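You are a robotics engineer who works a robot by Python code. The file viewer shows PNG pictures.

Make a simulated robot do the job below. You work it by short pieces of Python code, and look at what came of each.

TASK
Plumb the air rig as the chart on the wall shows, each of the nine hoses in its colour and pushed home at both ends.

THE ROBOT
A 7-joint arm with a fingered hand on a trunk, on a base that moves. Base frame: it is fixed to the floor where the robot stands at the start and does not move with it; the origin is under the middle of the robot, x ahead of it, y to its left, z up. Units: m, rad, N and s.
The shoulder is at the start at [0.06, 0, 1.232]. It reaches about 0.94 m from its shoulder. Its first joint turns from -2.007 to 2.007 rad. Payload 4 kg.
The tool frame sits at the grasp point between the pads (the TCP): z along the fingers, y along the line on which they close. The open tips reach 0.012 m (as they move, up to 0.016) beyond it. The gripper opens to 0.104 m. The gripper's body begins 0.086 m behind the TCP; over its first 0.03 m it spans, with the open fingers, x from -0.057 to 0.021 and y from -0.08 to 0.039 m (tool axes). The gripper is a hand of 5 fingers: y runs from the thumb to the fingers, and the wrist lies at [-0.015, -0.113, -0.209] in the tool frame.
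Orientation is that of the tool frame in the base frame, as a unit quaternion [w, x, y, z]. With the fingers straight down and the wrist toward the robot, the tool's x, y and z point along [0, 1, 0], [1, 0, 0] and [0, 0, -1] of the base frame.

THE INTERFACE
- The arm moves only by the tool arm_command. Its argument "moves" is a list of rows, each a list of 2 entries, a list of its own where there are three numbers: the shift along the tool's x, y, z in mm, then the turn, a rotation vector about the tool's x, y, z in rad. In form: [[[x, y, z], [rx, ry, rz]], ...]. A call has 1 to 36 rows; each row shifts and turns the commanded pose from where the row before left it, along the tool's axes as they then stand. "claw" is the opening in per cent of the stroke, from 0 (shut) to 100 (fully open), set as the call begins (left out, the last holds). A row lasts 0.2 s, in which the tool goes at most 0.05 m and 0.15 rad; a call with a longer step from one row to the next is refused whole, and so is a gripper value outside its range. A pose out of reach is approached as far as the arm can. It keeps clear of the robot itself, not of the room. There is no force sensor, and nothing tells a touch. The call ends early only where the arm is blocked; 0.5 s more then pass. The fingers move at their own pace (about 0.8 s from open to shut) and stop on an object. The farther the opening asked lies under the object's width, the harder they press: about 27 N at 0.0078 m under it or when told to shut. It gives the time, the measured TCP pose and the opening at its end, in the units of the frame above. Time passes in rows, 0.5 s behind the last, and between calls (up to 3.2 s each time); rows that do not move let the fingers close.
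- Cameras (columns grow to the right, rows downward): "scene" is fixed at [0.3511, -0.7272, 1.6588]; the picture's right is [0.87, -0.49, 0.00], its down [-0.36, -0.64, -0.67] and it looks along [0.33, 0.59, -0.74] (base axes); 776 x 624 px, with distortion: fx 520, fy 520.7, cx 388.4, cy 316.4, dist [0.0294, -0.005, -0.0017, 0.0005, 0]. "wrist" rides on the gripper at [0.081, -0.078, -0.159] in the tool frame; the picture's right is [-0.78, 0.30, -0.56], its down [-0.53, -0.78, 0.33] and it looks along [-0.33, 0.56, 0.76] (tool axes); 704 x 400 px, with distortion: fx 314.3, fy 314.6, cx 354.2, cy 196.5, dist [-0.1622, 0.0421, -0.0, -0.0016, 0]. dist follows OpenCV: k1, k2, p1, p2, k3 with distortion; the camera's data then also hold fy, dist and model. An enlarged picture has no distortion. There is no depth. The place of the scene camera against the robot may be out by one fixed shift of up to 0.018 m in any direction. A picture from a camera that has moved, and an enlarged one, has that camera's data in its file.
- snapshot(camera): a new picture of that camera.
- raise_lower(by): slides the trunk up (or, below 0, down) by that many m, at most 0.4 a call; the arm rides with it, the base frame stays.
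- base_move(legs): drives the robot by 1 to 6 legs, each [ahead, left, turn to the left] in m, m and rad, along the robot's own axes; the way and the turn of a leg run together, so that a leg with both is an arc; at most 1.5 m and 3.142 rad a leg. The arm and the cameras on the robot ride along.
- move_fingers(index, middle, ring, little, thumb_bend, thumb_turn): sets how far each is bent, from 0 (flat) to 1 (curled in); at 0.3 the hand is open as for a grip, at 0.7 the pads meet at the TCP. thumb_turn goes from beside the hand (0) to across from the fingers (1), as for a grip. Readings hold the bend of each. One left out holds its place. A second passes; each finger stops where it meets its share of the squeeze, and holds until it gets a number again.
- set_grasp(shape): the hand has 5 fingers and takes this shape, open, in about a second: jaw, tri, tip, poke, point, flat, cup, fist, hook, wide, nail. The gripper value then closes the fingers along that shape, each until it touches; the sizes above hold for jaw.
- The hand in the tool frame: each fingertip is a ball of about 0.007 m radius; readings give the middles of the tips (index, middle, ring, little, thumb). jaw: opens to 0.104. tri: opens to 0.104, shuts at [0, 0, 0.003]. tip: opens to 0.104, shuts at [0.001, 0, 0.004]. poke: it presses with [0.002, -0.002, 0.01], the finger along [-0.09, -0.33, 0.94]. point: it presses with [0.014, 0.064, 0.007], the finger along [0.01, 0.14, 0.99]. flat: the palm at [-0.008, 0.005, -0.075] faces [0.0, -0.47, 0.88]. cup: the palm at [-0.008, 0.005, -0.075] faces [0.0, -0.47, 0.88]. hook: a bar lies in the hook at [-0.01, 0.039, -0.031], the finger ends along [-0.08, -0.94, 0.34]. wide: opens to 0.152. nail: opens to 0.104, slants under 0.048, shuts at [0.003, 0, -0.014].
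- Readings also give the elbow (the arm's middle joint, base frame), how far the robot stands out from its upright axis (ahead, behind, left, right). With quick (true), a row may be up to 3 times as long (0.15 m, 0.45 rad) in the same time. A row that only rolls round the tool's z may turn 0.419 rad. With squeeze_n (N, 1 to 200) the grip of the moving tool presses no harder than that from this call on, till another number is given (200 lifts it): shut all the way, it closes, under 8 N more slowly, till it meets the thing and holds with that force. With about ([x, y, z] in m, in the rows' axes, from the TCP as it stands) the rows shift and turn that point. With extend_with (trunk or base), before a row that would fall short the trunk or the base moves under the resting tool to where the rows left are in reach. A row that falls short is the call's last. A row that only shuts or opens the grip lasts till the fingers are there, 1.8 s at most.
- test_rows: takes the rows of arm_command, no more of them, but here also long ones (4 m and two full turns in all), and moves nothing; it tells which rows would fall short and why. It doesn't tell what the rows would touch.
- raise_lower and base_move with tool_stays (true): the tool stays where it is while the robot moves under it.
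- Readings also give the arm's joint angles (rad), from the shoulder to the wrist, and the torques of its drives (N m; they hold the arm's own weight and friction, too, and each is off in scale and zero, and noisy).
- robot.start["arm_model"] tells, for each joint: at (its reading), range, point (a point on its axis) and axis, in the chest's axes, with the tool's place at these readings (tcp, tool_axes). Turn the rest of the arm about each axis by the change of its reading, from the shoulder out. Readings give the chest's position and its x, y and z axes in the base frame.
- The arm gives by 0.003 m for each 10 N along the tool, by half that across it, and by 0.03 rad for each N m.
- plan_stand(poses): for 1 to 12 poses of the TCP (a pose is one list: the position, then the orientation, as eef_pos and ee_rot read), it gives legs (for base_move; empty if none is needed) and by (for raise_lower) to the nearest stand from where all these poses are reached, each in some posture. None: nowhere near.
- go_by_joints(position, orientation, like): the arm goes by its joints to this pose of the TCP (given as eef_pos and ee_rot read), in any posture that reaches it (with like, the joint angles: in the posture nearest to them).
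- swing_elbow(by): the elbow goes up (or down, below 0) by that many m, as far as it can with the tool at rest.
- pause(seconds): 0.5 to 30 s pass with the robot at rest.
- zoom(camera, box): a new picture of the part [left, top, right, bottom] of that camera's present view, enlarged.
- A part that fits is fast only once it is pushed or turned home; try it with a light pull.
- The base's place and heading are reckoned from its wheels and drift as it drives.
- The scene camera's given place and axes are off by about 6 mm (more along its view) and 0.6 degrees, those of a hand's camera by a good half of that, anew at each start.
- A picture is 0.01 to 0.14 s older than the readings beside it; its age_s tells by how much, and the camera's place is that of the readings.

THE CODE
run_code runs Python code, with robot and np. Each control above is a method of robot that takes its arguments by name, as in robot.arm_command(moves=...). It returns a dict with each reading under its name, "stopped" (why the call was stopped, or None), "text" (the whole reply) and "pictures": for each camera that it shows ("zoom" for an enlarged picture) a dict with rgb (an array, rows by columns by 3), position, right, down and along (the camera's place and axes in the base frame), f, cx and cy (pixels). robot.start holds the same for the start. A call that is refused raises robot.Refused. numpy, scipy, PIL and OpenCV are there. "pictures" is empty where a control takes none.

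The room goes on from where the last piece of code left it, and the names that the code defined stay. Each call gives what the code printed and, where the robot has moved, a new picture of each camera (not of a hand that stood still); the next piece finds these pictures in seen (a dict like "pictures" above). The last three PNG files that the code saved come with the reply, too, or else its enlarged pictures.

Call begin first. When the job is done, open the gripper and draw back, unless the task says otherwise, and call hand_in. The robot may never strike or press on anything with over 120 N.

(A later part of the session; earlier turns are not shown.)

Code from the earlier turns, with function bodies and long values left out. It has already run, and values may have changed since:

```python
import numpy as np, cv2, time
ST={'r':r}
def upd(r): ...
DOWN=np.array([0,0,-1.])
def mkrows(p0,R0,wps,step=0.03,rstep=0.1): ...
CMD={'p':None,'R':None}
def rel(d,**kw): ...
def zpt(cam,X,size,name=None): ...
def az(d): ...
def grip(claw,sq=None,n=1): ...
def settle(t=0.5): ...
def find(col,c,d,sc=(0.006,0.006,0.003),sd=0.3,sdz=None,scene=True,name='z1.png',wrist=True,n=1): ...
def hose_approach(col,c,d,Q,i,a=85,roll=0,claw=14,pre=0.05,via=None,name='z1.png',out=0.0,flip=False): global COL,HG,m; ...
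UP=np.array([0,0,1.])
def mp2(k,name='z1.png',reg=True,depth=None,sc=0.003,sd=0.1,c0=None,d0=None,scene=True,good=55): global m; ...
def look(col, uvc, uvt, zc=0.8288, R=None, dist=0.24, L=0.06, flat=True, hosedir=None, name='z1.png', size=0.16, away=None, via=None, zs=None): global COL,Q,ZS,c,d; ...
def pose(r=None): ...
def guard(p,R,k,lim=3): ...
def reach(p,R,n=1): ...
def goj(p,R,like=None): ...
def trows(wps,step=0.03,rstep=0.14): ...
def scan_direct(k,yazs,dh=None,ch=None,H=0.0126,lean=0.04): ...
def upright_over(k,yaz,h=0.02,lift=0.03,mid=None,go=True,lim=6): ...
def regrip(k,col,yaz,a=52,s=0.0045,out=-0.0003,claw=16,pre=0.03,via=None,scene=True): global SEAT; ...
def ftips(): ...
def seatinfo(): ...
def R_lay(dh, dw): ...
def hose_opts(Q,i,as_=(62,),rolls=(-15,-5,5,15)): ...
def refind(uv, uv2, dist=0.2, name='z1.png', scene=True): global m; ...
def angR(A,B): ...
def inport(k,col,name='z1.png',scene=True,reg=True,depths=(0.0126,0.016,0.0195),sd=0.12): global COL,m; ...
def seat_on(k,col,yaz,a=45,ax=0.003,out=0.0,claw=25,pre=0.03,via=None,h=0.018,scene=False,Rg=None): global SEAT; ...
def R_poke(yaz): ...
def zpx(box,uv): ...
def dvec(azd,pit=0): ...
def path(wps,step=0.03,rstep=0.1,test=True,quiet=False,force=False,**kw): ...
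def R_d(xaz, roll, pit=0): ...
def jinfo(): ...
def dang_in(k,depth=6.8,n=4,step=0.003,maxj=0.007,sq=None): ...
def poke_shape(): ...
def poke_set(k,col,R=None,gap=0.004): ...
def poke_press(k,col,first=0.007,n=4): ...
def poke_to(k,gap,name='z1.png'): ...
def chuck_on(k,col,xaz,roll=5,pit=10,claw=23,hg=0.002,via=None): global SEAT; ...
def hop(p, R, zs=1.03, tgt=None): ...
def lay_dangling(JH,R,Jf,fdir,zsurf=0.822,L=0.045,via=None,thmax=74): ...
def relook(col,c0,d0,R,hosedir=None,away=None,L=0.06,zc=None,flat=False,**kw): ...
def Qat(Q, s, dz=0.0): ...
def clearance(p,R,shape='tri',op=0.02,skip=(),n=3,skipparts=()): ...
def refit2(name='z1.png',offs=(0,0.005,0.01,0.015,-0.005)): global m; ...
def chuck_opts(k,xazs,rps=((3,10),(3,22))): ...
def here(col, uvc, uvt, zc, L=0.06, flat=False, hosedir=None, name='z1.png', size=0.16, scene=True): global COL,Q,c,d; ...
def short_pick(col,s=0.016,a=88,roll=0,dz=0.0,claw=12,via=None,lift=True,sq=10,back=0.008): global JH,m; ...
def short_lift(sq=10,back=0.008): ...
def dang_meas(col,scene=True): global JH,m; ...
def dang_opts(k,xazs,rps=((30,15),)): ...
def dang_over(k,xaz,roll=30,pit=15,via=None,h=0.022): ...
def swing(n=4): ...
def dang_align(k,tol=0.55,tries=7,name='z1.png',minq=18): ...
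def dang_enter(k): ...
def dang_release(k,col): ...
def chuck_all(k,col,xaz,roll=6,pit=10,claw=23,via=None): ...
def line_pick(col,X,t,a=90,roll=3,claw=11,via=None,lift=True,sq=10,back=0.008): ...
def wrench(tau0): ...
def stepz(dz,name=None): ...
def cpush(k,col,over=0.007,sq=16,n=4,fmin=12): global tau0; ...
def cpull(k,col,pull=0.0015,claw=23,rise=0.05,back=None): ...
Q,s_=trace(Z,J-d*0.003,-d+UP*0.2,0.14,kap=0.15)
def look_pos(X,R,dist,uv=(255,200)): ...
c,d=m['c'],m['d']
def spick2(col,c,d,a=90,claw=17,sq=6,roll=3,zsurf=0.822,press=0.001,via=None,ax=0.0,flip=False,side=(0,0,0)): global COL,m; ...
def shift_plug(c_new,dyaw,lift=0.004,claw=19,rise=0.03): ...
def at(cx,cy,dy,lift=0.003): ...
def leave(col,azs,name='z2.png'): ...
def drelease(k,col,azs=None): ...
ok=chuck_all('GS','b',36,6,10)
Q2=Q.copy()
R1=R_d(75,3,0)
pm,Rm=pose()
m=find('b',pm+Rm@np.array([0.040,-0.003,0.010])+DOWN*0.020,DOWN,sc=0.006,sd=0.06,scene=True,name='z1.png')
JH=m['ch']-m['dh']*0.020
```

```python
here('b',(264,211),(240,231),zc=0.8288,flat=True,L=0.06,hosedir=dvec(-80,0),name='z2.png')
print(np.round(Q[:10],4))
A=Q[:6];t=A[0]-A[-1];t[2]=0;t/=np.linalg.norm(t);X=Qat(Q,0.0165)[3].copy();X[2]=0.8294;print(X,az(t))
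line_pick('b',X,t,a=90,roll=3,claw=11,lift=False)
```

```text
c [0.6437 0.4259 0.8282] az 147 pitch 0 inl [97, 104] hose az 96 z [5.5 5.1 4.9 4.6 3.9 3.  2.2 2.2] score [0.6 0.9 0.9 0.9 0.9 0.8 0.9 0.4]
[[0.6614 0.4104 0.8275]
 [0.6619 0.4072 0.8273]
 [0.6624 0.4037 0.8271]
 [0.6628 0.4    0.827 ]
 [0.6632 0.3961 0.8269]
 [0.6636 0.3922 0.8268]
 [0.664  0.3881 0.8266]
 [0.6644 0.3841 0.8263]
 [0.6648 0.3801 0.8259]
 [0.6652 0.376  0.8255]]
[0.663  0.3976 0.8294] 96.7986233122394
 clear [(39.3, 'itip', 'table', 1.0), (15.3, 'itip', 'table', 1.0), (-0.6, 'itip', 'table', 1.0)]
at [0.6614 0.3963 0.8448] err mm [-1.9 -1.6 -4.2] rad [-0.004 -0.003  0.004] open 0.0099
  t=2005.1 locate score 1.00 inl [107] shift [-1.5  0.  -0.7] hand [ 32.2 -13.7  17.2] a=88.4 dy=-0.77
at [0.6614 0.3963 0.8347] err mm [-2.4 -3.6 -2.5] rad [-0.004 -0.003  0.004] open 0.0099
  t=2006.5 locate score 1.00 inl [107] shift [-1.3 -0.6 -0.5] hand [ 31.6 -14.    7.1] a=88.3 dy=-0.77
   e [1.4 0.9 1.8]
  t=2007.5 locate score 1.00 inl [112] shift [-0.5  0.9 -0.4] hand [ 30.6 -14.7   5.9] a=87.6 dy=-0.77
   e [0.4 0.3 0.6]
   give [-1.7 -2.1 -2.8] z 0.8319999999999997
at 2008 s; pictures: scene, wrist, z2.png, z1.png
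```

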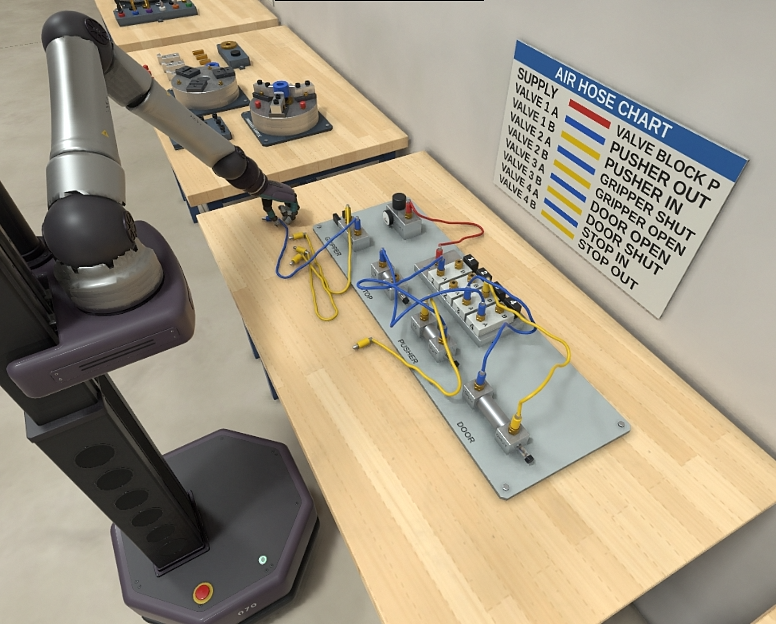

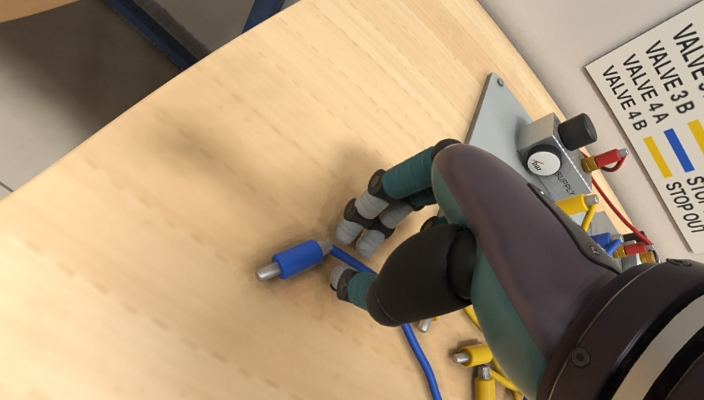

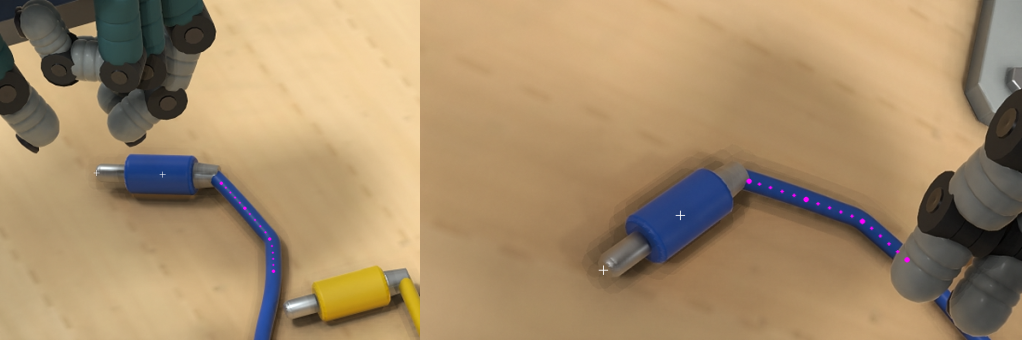

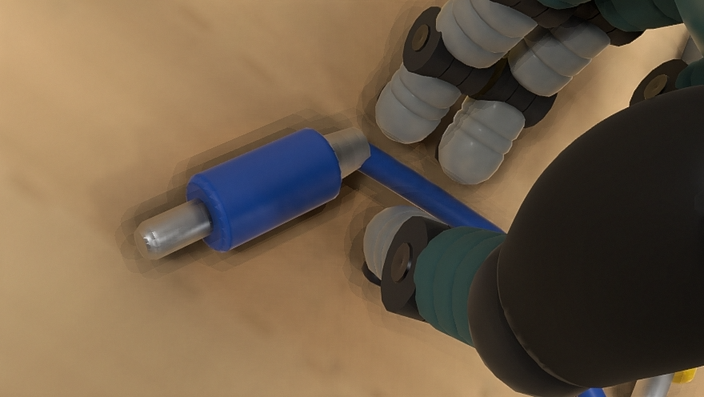

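```python
rel(-CMD['R'][:,0]*0.001+DOWN*0.0025,test=False,quiet=True);print(pose()[0],pose()[0]-CMD['p'])
short_lift(10,0.012)
dang_meas('b')
dang_opts('2A',(0,10,20,35,50),rps=((28,12),(18,12)))
```

```text
[0.6627 0.3994 0.8319] [-0.002  -0.0015 -0.0004]
[[10.2, 5.9, 5.0], [-8.9, 5.8, 4.3], [0.3, -10.8, 4.1]]
at [0.6652 0.3857 0.8916] err mm [-0.9 -3.3 -2.7] rad [-0.005 -0.007  0.007] open 0.0
[[10.2, 5.9, 5.0], [-8.7, 5.4, 4.9], [1.4, -9.9, 3.4]]
  t=2016.0 score 1.25 inl [24, 34] c [0.6618 0.4012 0.8584] az 16 pitch -87 | hand [16.7 -1.5 34.2] a=0.8 dy=0.11
JH [16.4 -3.7 14.3]
28 12 0 [(21.5, 'tdip', '1Atop')] (29, 'mtip', 0.76) (9, 'itip', 0.76)
28 12 10 [(24.8, 'idip', '3Ahose')] (26, 'mtip', 1.01) (7, 'mtip', 1.01)
28 12 20 [(23.0, 'mdip', '3Ahose')] (24, 'mtip', 1.19) (4, 'mtip', 1.19)
28 12 35 [(19.7, 'mdip', '3Ahose')] (23, 'mtip', 1.11) (2, 'mtip', 1.11)
28 12 50 [(18.7, 'mdip', '3Ahose')] (22, 'ttip', 0.95) (4, 'mtip', 0.95)
18 12 0 [(18.6, 'idip', '3Ahose')] (26, 'mtip', 0.78) (7, 'mdip', 0.78)
18 12 10 [(19.1, 'idip', '3Ahose')] (24, 'mtip', 1.01) (5, 'mtip', 1.01)
18 12 20 [(16.9, 'mdip', '3Ahose')] (22, 'mtip', 1.23) (2, 'mtip', 1.23)
18 12 35 [(13.8, 'mdip', '3Ahose')] (22, 'mtip', 1.17) (1, 'mtip', 1.17)
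18 12 50 [(14.2, 'mdip', '3Ahose')] (23, 'ttip', 1.02) (4, 'ttip', 1.02)
at 2017 s; pictures: scene, wrist, z2.png, z1.png
```

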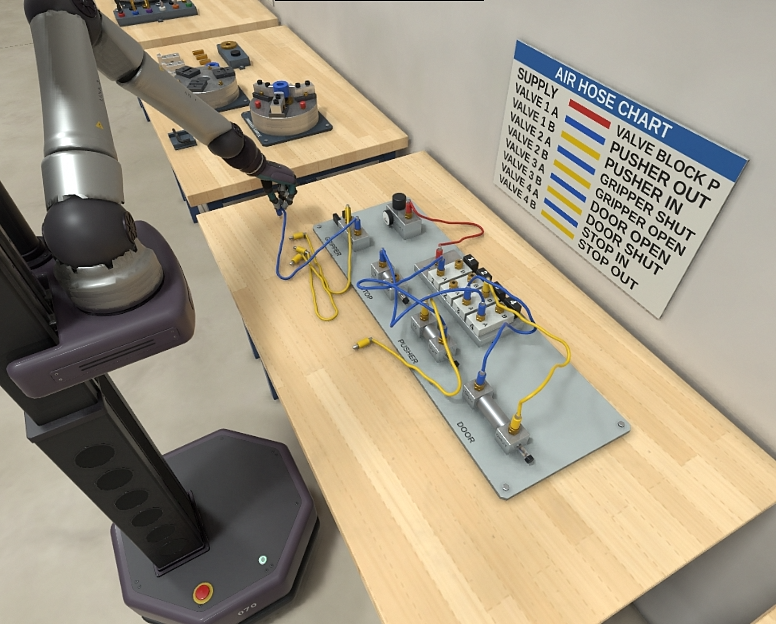

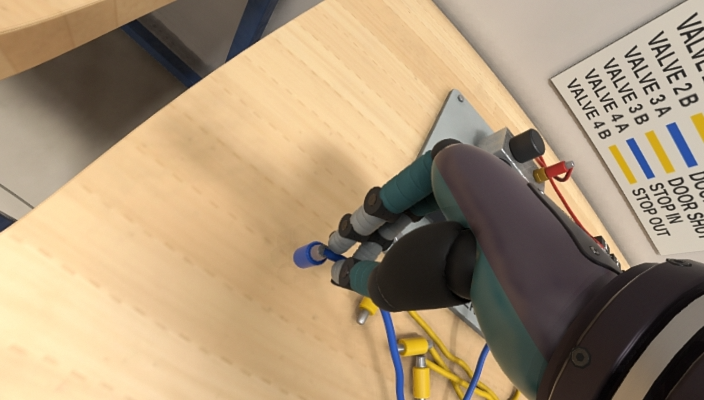

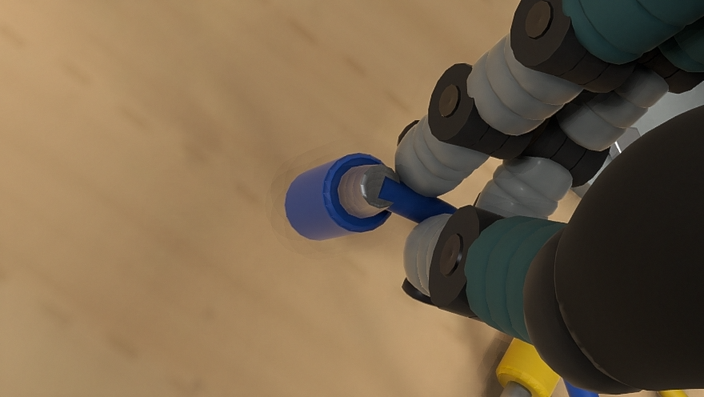

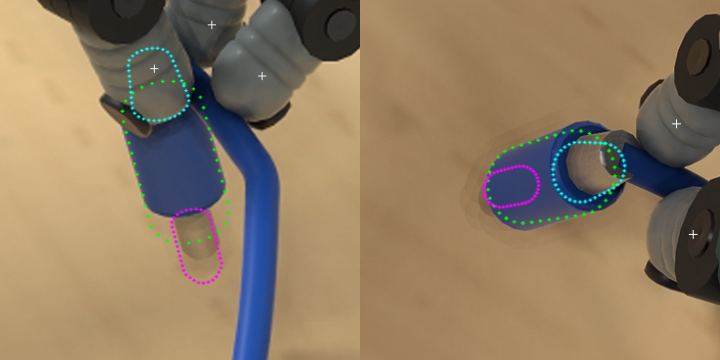

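```python
JH=np.array([0.0185,-0.004,0.0075])
wps=[(np.array([0.67,0.35,1.02]),R_d(80,10,-5)),(np.array([0.73,0.24,1.19]),R_d(50,20,-20)),(np.array([0.81,0.05,1.21]),R_d(20,24,-15)),(np.array([0.86,-0.07,1.12]),R_d(10,26,0))]
rows,_,_=mkrows(CMD['p'],CMD['R'],wps+[(np.array([0.86,-0.08,0.96]),R_d(10,28,12))],0.04,0.14);print(len(rows),robot.test_rows(moves=rows[:36])['text'].split('\n')[0])
path(wps,step=0.018,rstep=0.06,quiet=True);settle(1.0)
print(ftips(),np.round(ST['r']['joint angles'],2))
zpt('scene',np.array([0.8,0.05,0.97]),0.5,'z2.png')
```

```text
25 every row is in reach
[[9.8, 4.5, 4.8], [-9.4, 3.4, 3.6], [-0.2, -10.0, 4.1]] [-0.65  0.92 -0.83  1.36 -0.56  1.02  1.8 ]
at 2029 s; pictures: scene, wrist, z2.png
```

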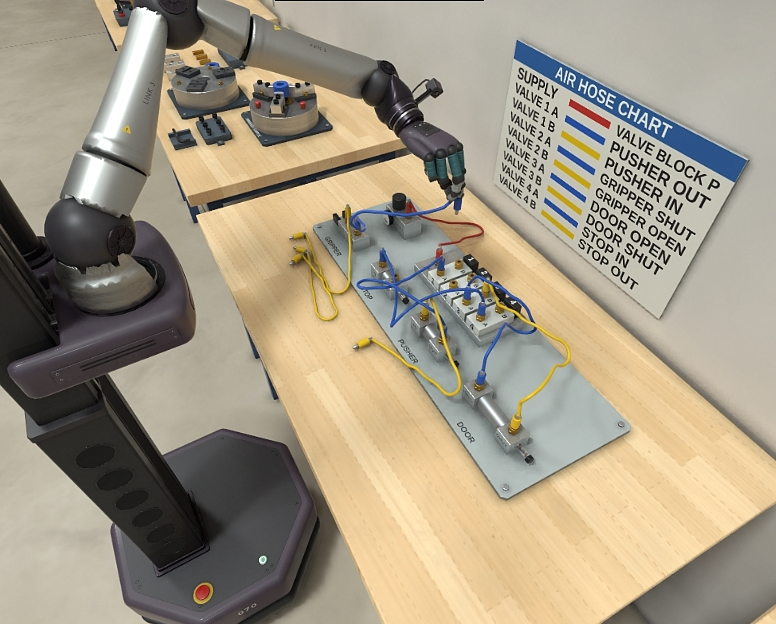

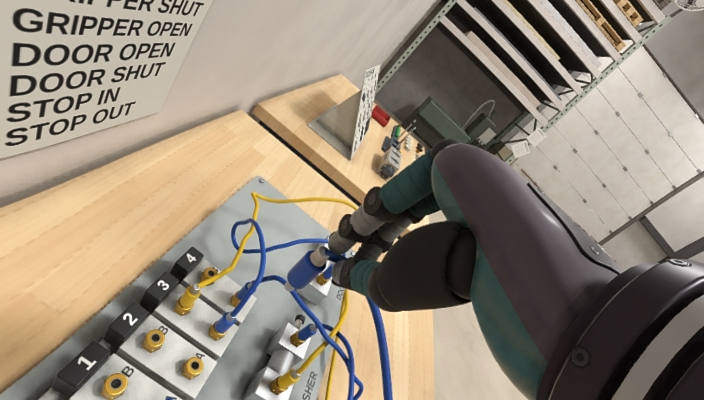

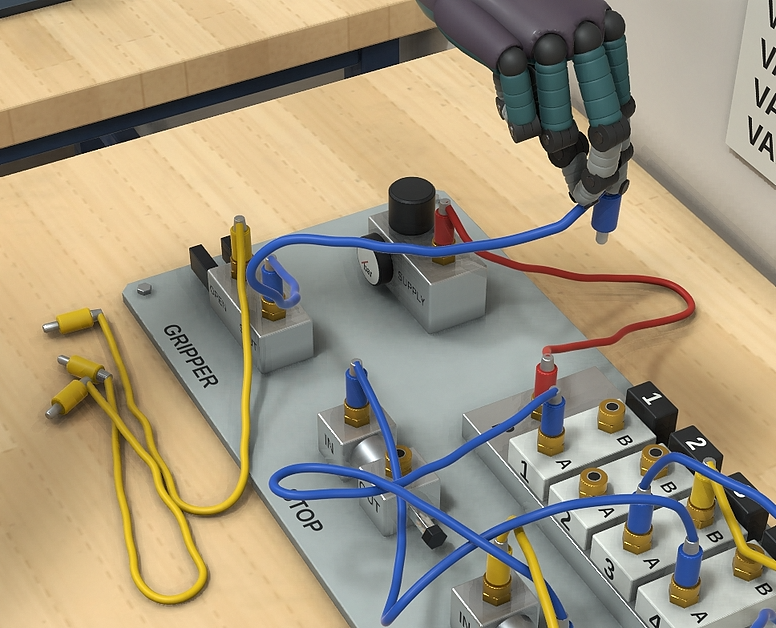

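```python
COL='b'
dang_over('2A',12,28,12)
ok=dang_align('2A');print(ok)
```

```text
clear [(54.0, 'itip', '3Ahose', 1.0), (37.0, 'itip', '3Ahose', 1.0)]
  t=2037.9 inl [16, 105] reg 5.1 [ 0.6 -0.  -0.4] hand [ 21.5 -14.1  23.6] TIP [-0.7  0.7 22.5] tilt [3.1 0.8] open 0.0
   junction in hand [16.1 -4.3  5.6] [[9.8, 4.5, 4.8], [-9.8, 3.1, 4.5], [-0.2, -10.0, 4.1]]
Traceback (most recent call last):
  File "code384", line 3, in <module>
    ok=dang_align('2A');print(ok)
  File "code285", line 3, in dang_align
    if min(m['q'])<minq: raise RuntimeError('poor fit')
                         ^^^^^^^^^^^^^^^^^^^^^^^^^^^^^^
RuntimeError: poor fit
at 2038 s; pictures: scene, wrist, z1.png
```

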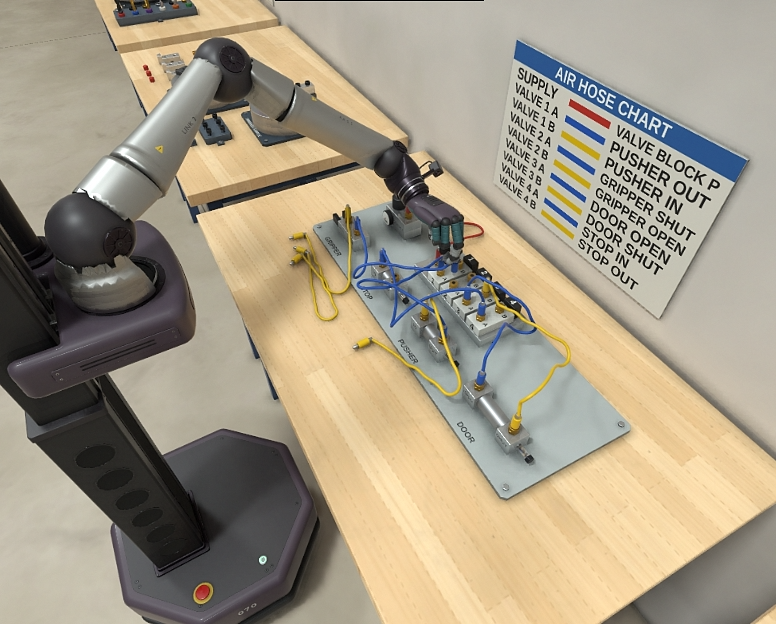

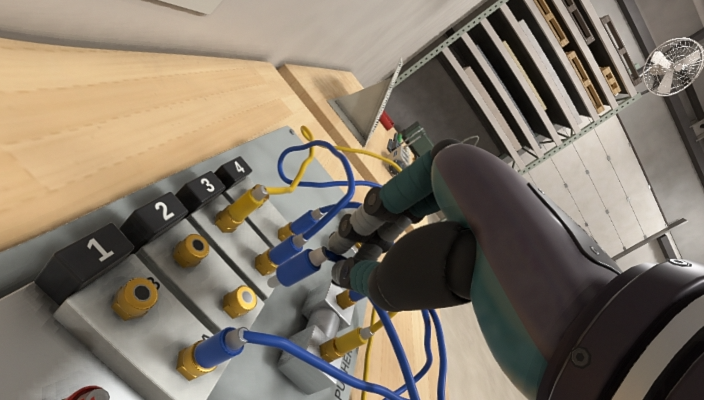

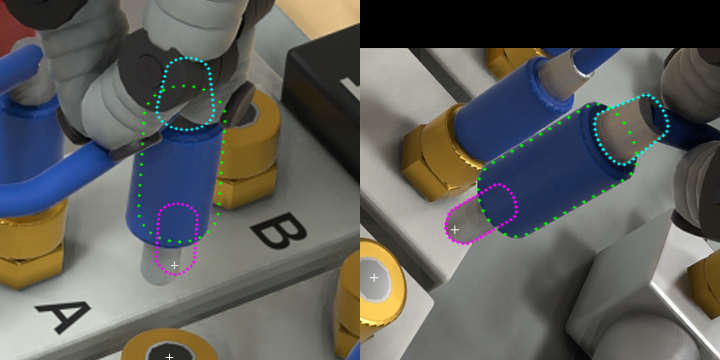

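```python
upd(robot.pause(seconds=4));pm,Rm=pose();mp2('2A',c0=m['c'],d0=DOWN,sc=0.003,sd=0.06,good=45);jinfo()
ok=dang_align('2A');print(ok)
```

```text
t=2043.4 inl [60, 108] reg 5.0 [ 0.6 -0.  -0.3] hand [ 20.5 -14.1  23.7] TIP [-3.  -0.  22.6] tilt [ 0.2 -0.3] open 0.0
   junction in hand [16.2 -4.4  5.3] [[9.8, 4.5, 4.8], [-9.8, 3.1, 4.5], [-0.2, -10.0, 4.1]]
  t=2050.8 inl [54, 100] reg 4.5 [ 0.8 -0.2  0.1] hand [ 20.4 -14.   24.1] TIP [-0.1 -1.5  3.2] tilt [0.2 0.4] open 0.0
  t=2055.3 inl [60, 82] reg 4.4 [-0.2 -0.1  0.3] hand [ 20.1 -13.6  25. ] TIP [-0.6 -0.4  3. ] tilt [ 0.2 -0.2] open 0.0
  t=2060.1 inl [60, 101] reg 4.4 [-0.6  0.2 -0.1] hand [ 20.7 -14.2  23.2] TIP [0.5 0.8 2.1] tilt [ 0.1 -0.2] open 0.0
  t=2064.8 inl [45, 93] reg 4.4 [ 0.8 -0.1 -0.2] hand [ 19.8 -13.7  25.6] TIP [-0.1 -0.9 -0.1] tilt [0.3 1. ] open 0.0
  t=2069.7 inl [59, 101] reg 4.5 [-0.3 -0.   0.4] hand [ 20.7 -14.3  23.1] TIP [ 0.3 -0.1  2.9] tilt [ 0.1 -0.5] open 0.0
True
at 2070 s; pictures: scene, wrist, z1.png
```

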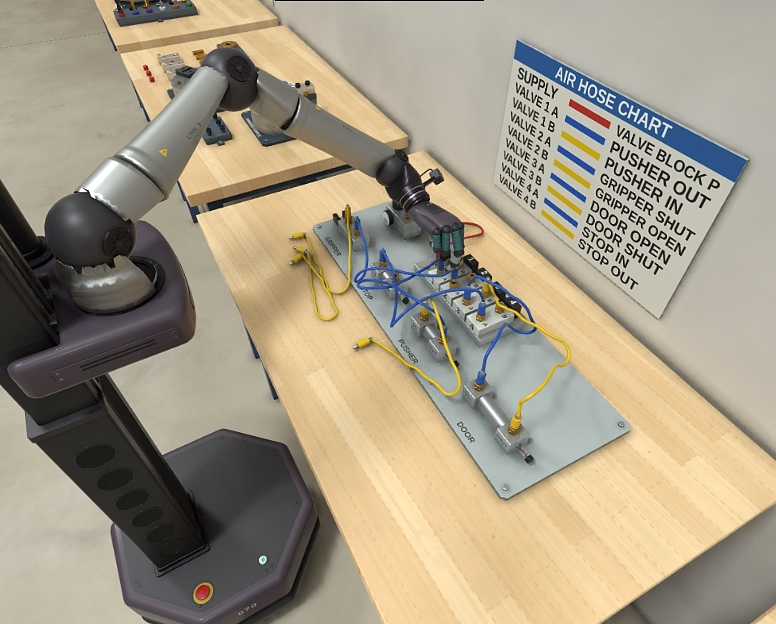

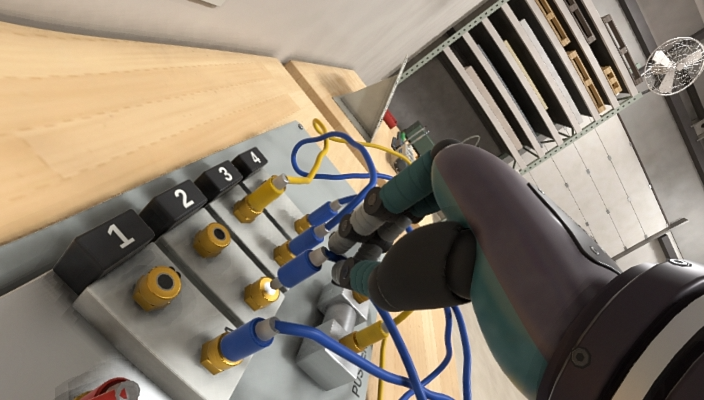

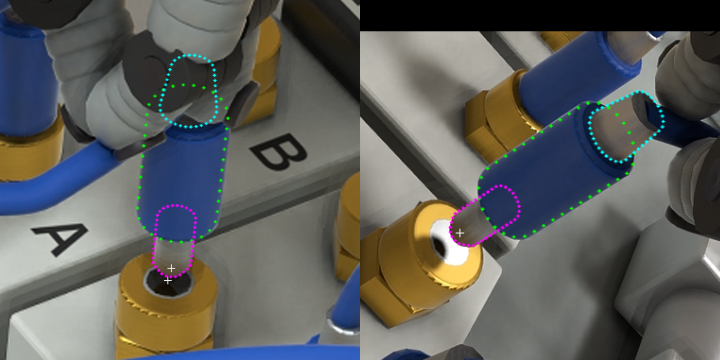

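```python
ok=dang_enter('2A');print(ok)
if ok:
    xa=drelease('2A','b');chuck_opts('2A',(0,15,30,45,60),rps=((6,10),(15,10)))
```

```text
t=2071.8 inl [45, 100] reg 4.4 [-1.  -0.1  0.8] hand [ 19.9 -13.5  22.2] TIP [-0.3 -0.7 -2.3] tilt [-2.  -2.5] open 0.0
   junction in hand [16.5 -4.3  3.4] [[9.8, 4.5, 4.8], [-9.8, 3.1, 4.5], [-0.2, -10.0, 4.1]]
  t=2073.1 inl [39, 91] reg 4.2 [-1.  -0.2  1.3] hand [ 20.8 -13.   20.4] TIP [-0.5 -1.1 -3.5] tilt [ 1.  -0.8] open 0.0
   junction in hand [16.3 -3.5  2. ] [[9.8, 4.5, 4.8], [-10.3, 2.2, 3.7], [0.2, -9.6, 4.6]]
  t=2076.5 inl [51, 86] reg 3.8 [-0.7  0.4 -0.6] hand [ 21.  -13.   19.3] TIP [-0.2 -0.7 -5.6] tilt [0.2 0.4] open 0.0
   junction in hand [16.6 -3.   1.1] [[9.8, 4.5, 4.8], [-10.3, 2.2, 3.7], [0.2, -9.6, 4.6]]
  t=2077.7 inl [44, 82] reg 3.6 [-1.1  0.3 -0. ] hand [ 20.3 -12.   20.1] TIP [-0.2 -0.5 -6.1] tilt [-0.  -0.1] open 0.0
   junction in hand [16.1 -2.2  1.8] [[9.8, 4.5, 4.8], [-10.3, 2.2, 3.7], [0.2, -9.6, 4.6]]
  t=2079.0 inl [46, 75] reg 3.5 [-0.9 -0.1  1. ] hand [ 19.6 -11.5  18.2] TIP [-0.3 -0.6 -6.9] tilt [-1.4  1.7] open 0.0
   junction in hand [15.8 -1.   0.2] [[9.8, 4.5, 4.8], [-10.3, 2.2, 3.7], [0.4, -11.3, 5.2]]
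True
  t=2083.4 inl [88, 58] reg 3.4 [-1.   0.1  0.4] hand [ 26.2 -25.3  62.1] H 17.7 tilt [0.2 3.6] open 0.0172
  hose leaves toward az 141 pitch -7 score 0.83 -> xaz -22
0 6 10 [(0.6, 'mpip', '3Ahose')] [(1.7, 'mpip', '3Ahose')] (0, 'mtip', 0.81)
0 15 10 [(3.6, 'tdip', '1Aplug')] [(5.9, 'tdip', '1Aplug')] (1, 'mtip', 0.79)
15 6 10 [(3.8, 'mpip', '3Ahose')] [(4.5, 'mpip', '3Ahose')] (0, 'mtip', 1.09)
15 15 10 [(5.1, 'tdip', '1Aplug')] [(6.8, 'tdip', '1Aplug')] (1, 'mtip', 1.1)
30 6 10 [(12.0, 'mdip', '3Aplug')] [(12.2, 'mpip', '3Ahose')] (1, 'mtip', 1.26)
30 15 10 [(10.7, 'tdip', '1Aplug')] [(11.2, 'tdip', '1Aplug')] (1, 'mtip', 1.3)
45 6 10 [(13.0, 'rpip', '3Ahose')] [(11.3, 'rpip', '3Ahose')] (2, 'mtip', 1.21)
45 15 10 [(18.4, 'tdip', '1Aplug')] [(16.7, 'rpip', '3Ahose')] (3, 'mtip', 1.13)
60 6 10 [(14.2, 'rpip', '3Ahose')] [(12.1, 'lpip', '3Ahose')] (5, 'mtip', 1.1)
60 15 10 [(17.6, 'rpip', '3Ahose')] [(15.6, 'rpip', '3Ahose')] (5, 'mtip', 1.01)
at 2083 s; pictures: scene, wrist, z3.png, z1.png, z2.png
```

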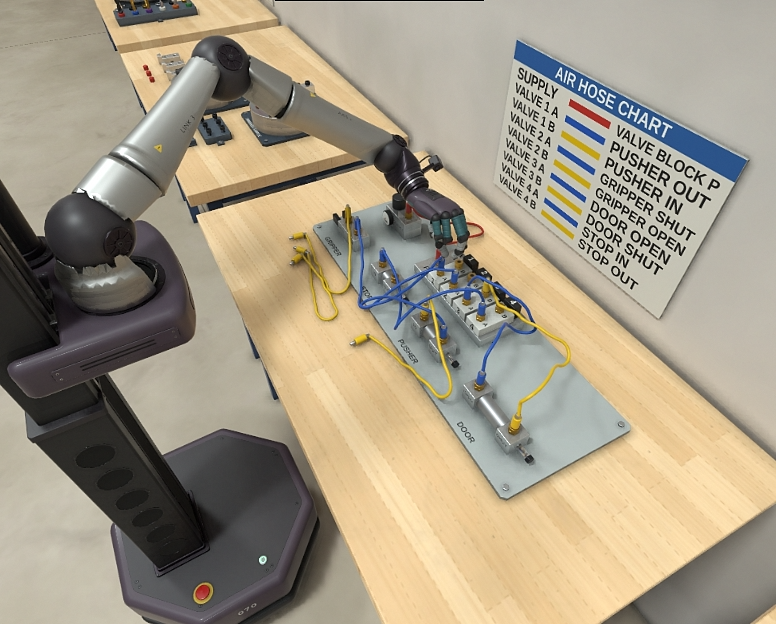

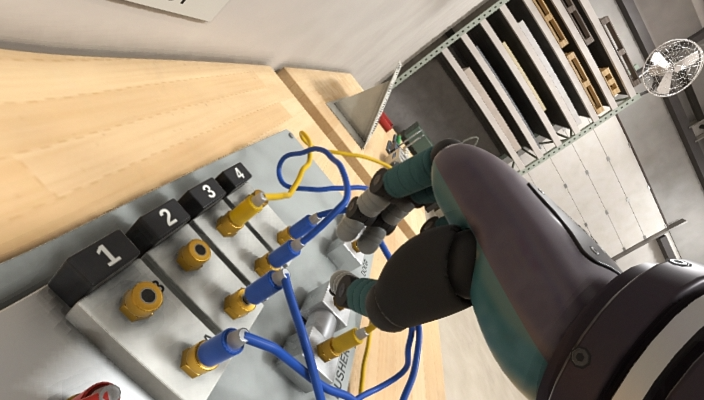

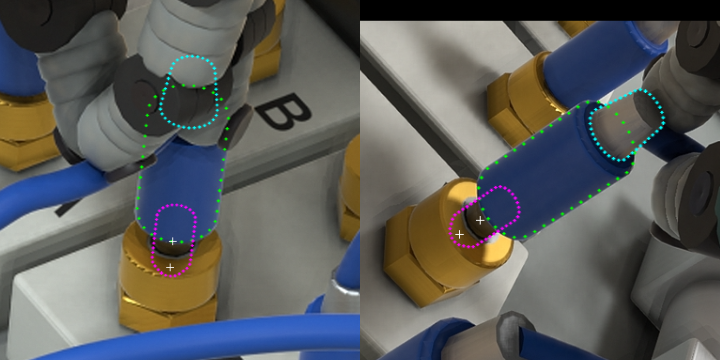

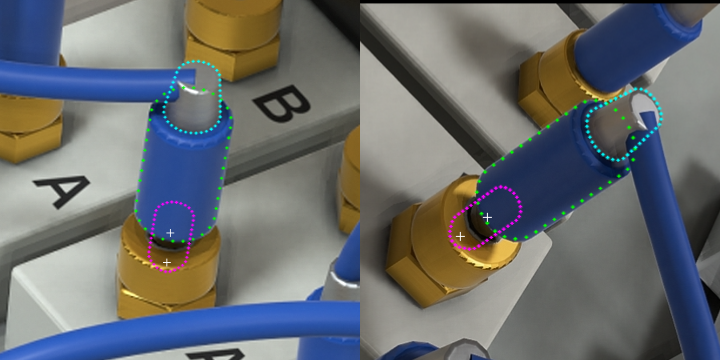

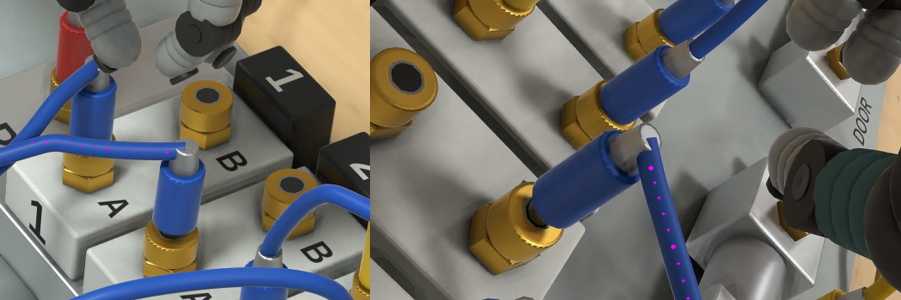

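```python
chuck_opts('2A',(95,105,115,125),rps=((6,10),(6,22),(15,20)))
zpt('scene',np.array([0.86,-0.1,0.93]),0.25,'z1.png')
```

```text
95 6 10 [(16.0, 'lpip', '3Ahose')] [(11.4, 'lpip', '3Ahose')] (2, 'ttip', 1.02)
95 6 22 [(23.5, 'itip', '2B')] [(19.1, 'ttip', 'valves')] (2, 'ttip', 0.99)
95 15 20 [(22.4, 'ttip', 'valves')] [(16.8, 'ttip', 'valves')] (1, 'ttip', 0.91)
105 6 10 [(17.9, 'ldip', '3Ahose')] [(13.1, 'ldip', '3Ahose')] (0, 'ttip', 1.05)
105 6 22 [(21.8, 'idip', '1Aplug')] [(19.1, 'ttip', 'valves')] (0, 'ttip', 0.98)
105 15 20 [(20.6, 'idip', '1Aplug')] [(16.8, 'ttip', 'valves')] (-1, 'ttip', 0.91)
115 6 10 [(17.6, 'ldip', '3Ahose')] [(12.7, 'ldip', '3Ahose')] (-1, 'ttip', 0.92)
115 6 22 [(16.1, 'idip', '1Aplug')] [(13.1, 'ipip', '1Atop')] (-1, 'ttip', 0.94)
115 15 20 [(15.6, 'idip', '1Aplug')] [(13.2, 'ipip', '1Atop')] (-3, 'ttip', 0.73)
125 6 10 [(13.4, 'idip', '1Aplug')] [(13.4, 'idip', '1Aplug')] (-3, 'ttip', 0.79)
125 6 22 [(10.2, 'imid', '1Atop')] [(6.3, 'ipip', '1Atop')] (-3, 'ttip', 0.78)
125 15 20 [(11.1, 'imid', '1Atop')] [(9.0, 'ipip', '1Atop')] (-4, 'ttip', 0.57)
at 2083 s; pictures: z1.png
```

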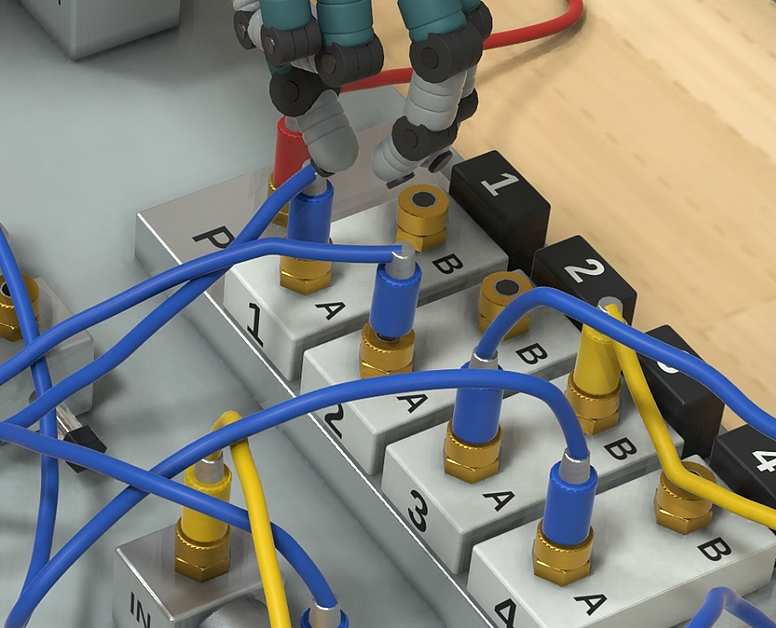

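```python
path([(np.array([0.875,-0.07,1.0]),R_d(40,15,12)),(np.array([0.88,-0.075,0.99]),R_d(108,6,18))],rstep=0.12,quiet=True,claw=23);settle()
inport('2A','b','z1.png',depths=(0.0178,),sd=0.1)
ok=chuck_all('2A','b',108,6,18)
```

```text
t=2088.0 inl [88, 54] reg 3.1 [-0.7 -0.5 -0.7] hand [24.9 -6.1 75.1] H 17.9 tilt [0.4 3.6] open 0.023
 clear [(21.2, 'idip', '1Aplug')] [(19.1, 'ttip', 'valves')]
  t=2090.1 inl [85, 76] reg 3.1 [-0.3  0.6 -0.7] hand [ 8.7 -1.7 35.6] H 17.8 tilt [0.6 3.5] open 0.023
   e [  0.1  -0.5 -31.5]
   e(kin) [-0.8  0.   0.4]
   e(kin) [-0.8  0.   0.4]
  t=2092.3 inl [68, 65] reg 3.2 [ 0.3  0.8 -0.1] hand [-0.6  1.9  5.2] H 17.6 tilt [0.1 3.7] open 0.023
   e [0.  0.3 0.5]
   [[8.5, 10.0, 3.6], [-8.9, 11.9, 4.5], [-0.3, -10.0, 3.6]] 0.0075
at [ 0.8792 -0.0735  0.9074] err mm [-0.4 -0.5  5.2] rad [-0.002 -0.011 -0.002] open 0.0067
  t=2095.4 inl [65, 56] reg 2.9 [0.4 0.2 0.5] hand [-1.5  2.3  4.3] H 12.9 tilt [-1.4  0.9] open 0.0067
    give [-0.6 -0.4  5. ] F [ 3.4 -1.4 -9.3] [[9.1, 9.6, 4.7], [-9.6, 12.1, 4.1], [-2.3, -10.4, 2.4]]
at [ 0.8787 -0.0732  0.907 ] err mm [-0.3 -0.6  7.3] rad [-0.004 -0.013 -0.003] open 0.0063
  t=2096.5 inl [73, 54] reg 2.9 [ 0.3  1.7 -0.5] hand [-1.8  2.2  4.4] H 12.3 tilt [-0.4  0. ] open 0.0063
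    give [0.4 0.  6.5] F [  2.7   0.  -12.4] [[9.1, 9.6, 4.7], [-9.7, 10.5, 4.0], [-1.5, -10.1, 3.2]]
pushed True
   pull: hand rose 1.2 mm, give -0.3 F [ 0.3 -2.1  0.7]
  t=2098.1 inl [68, 24] reg 3.1 [ 0.4 -0.2  0.6] hand [0.1 1.6 5.5] H 12.6 tilt [0.7 0.8] open 0.0055
at [ 0.8803 -0.0736  0.9064] err mm [ 1.3 -1.   8.2] rad [-0.004 -0.013 -0.003] open 0.0059
at [ 0.8806 -0.0737  0.9069] err mm [ 1.6 -1.1  3.7] rad [-0.001 -0.01  -0.002] open 0.0055
  t=2103.0 inl [84, 50] reg 3.0 [-0.1  0.  -0.1] hand [12.  -1.3 46.3] H 12.4 tilt [-0.   0.2] open 0.0241
{'DO': 'b', 'DS': 'y', 'PI': 'y', 'PO': 'b', '4A': 'b', '3B': 'y', '3A': 'b', 'P': 'r', 'SUP': 'r', 'SI': 'b', '1A': 'b', 'GO': 'y', 'GS': 'b', '2A': 'b'}
at 2103 s; pictures: scene, wrist, z2.png, z1.png, z3.png
```

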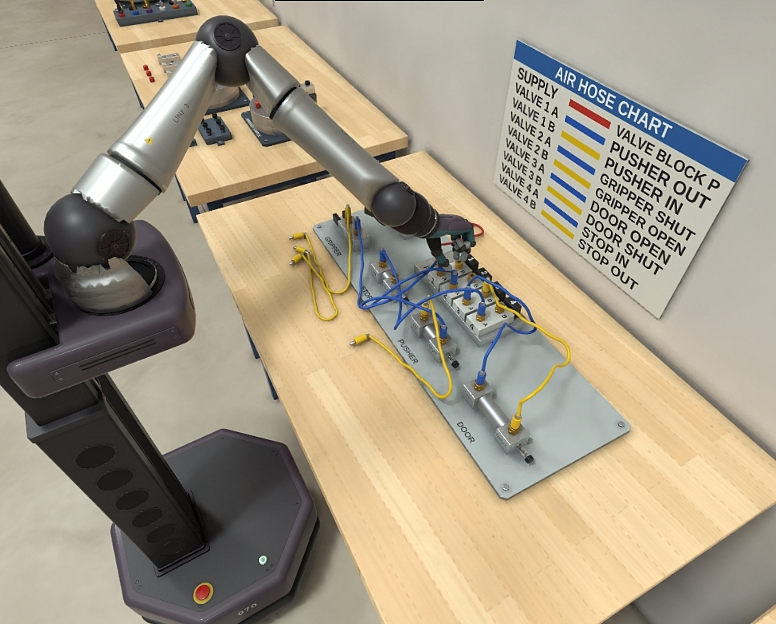

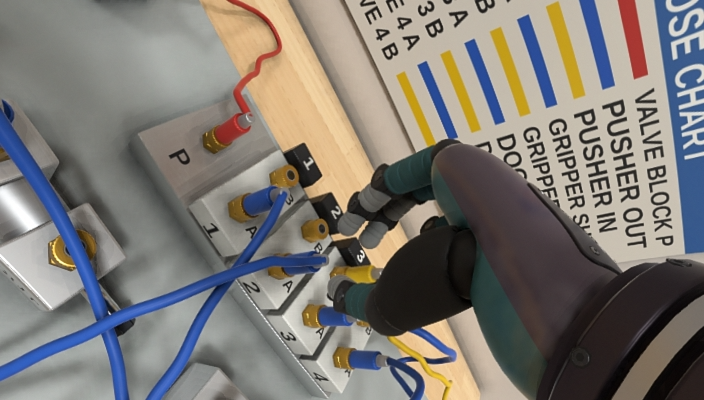

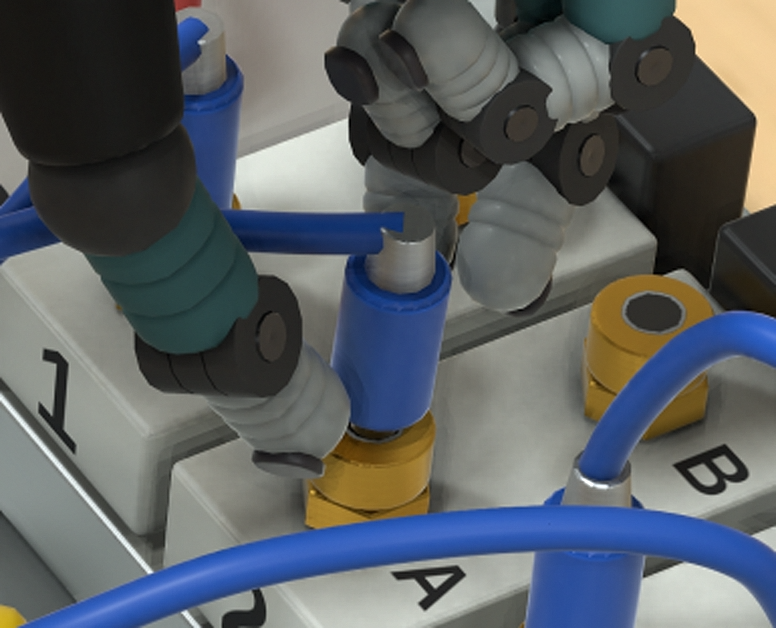

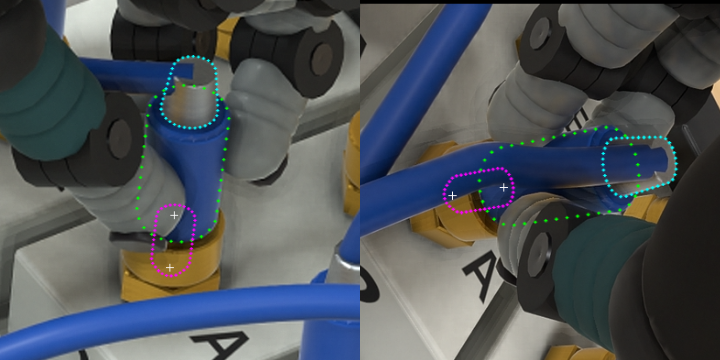

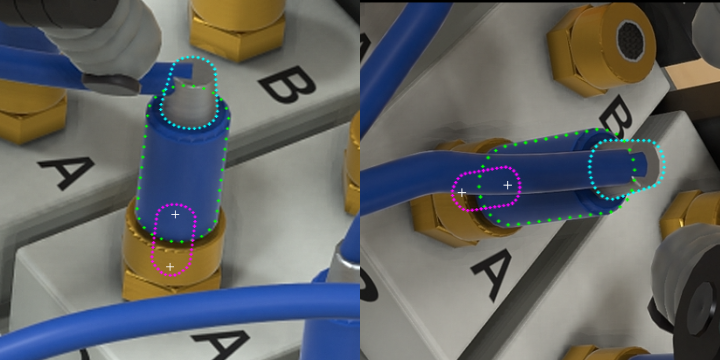

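```python
R1=R_d(85,0,0)
look('y',(298,236),(290,238),zc=0.8288,R=R1,L=0.07,hosedir=dvec(-95,0),name='z1.png',away=[(CMD['p']+UP*0.08,None),(np.array([0.74,0.18,1.08]),R1)],via=[(np.array([0.64,0.29,1.0]),R1)])
print(np.round(Q[:12],4))
zpt('scene',np.array([0.7,0.12,0.86]),0.42,'z2.png')
```

```text
clear [(135.7, 'idip', 'GOtop', 0.67), (54.0, 'ttip', 'table', 1.0)]
at [0.6613 0.2594 0.8836] err mm [-2.2 -0.8 -4.1] rad [-0.003 -0.006  0.   ] open 0.0157
c [0.6776 0.3222 0.8283] az 174 pitch 0 inl [82, 109] hose az 81 z [4.6 4.9 4.6 3.9 3.1 2.6 2.4 2.4 2.4 2.2] score [0.1 0.9 0.9 0.9 0.9 0.9 0.9 0.9 0.9 0.9]
[[0.6976 0.3177 0.8266]
 [0.697  0.3139 0.8268]
 [0.6964 0.3102 0.8269]
 [0.6958 0.3064 0.8269]
 [0.6952 0.3026 0.8266]
 [0.6946 0.2987 0.8263]
 [0.6941 0.2948 0.8259]
 [0.6935 0.2909 0.8255]
 [0.6929 0.287  0.8251]
 [0.6922 0.2831 0.8248]
 [0.6913 0.2792 0.8246]
 [0.6905 0.2753 0.8244]]
at 2109 s; pictures: scene, wrist, z1.png, z2.png
```

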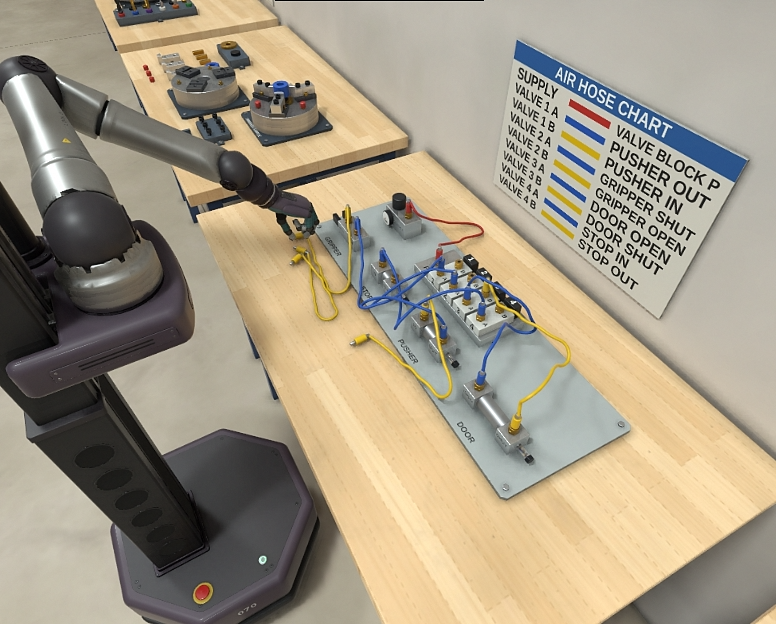

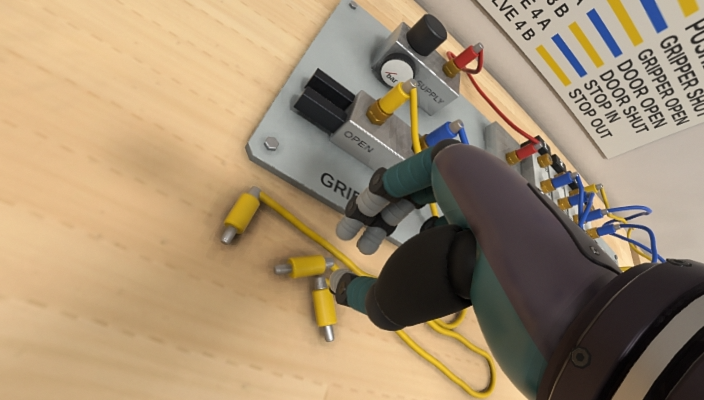

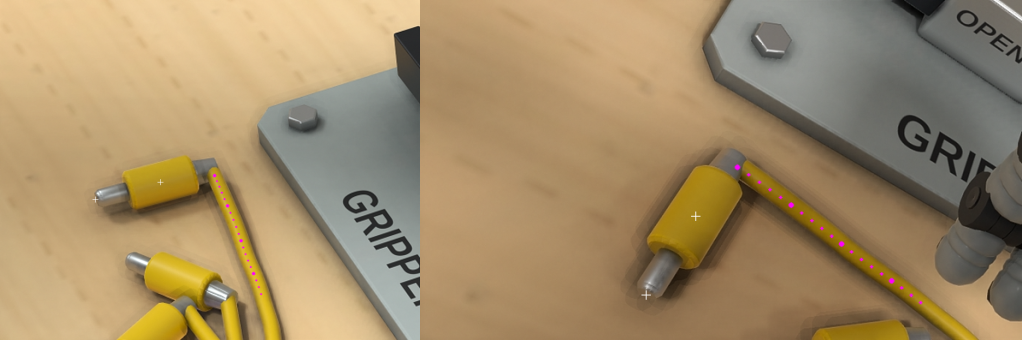

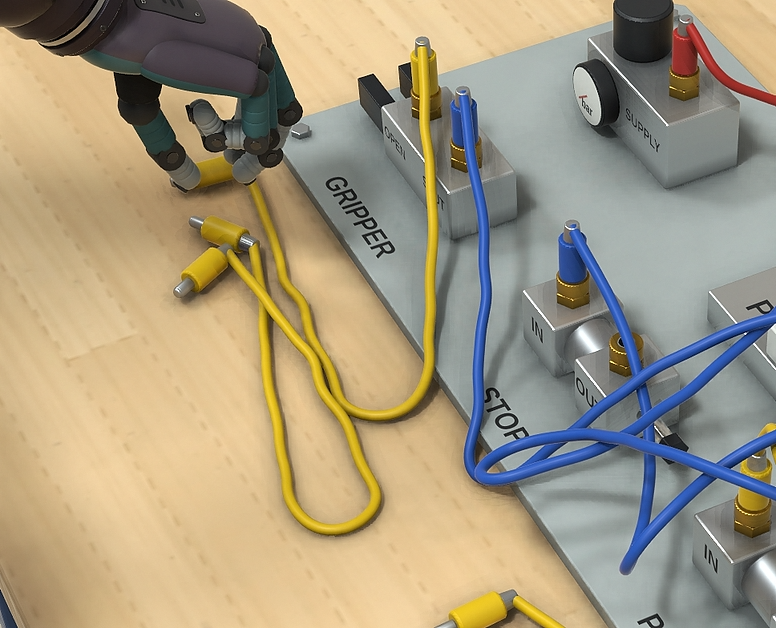

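```python
A=Q[:6];t=A[0]-A[-1];t[2]=0;t/=np.linalg.norm(t);X=Qat(Q,0.0172)[3].copy();X[2]=0.8296;print(X,az(t))
line_pick('y',X,t,a=90,roll=-2,claw=11,lift=False)
zpt('scene',X,0.1,'z2.png')
```

```text
[0.6953 0.3034 0.8296] 80.97920351146246
 clear [(35.3, 'itip', 'panel', 1.0), (14.0, 'itip', 'panel', 1.0), (-1.0, 'ttip', 'table', 1.0)]
at [0.6915 0.3017 0.8464] err mm [-2.5 -2.2 -2.8] rad [-0.     0.001  0.002] open 0.0116
  t=2110.7 locate score 0.97 inl [112] shift [-0.6  0.7 -0.8] hand [ 17.9 -18.7  18. ] a=-127.8 dy=-1.00
  t=2112.2 locate score 0.97 inl [113] shift [ 0.3  0.1 -0.4] hand [ 15.3 -20.5   4.3] a=-134.3 dy=-1.00
   e [-0.3 -0.7  0.1]
  t=2113.9 locate score 0.97 inl [112] shift [-0.8  0.3 -0.9] hand [ 15.8 -19.1   4. ] a=-133.1 dy=-1.00
   e [ 0.2  0.7 -0.2]
   give [-0.1  0.9 -1.8] z 0.8335999999999998
at 2115 s; pictures: scene, wrist, z1.png, z2.png
```

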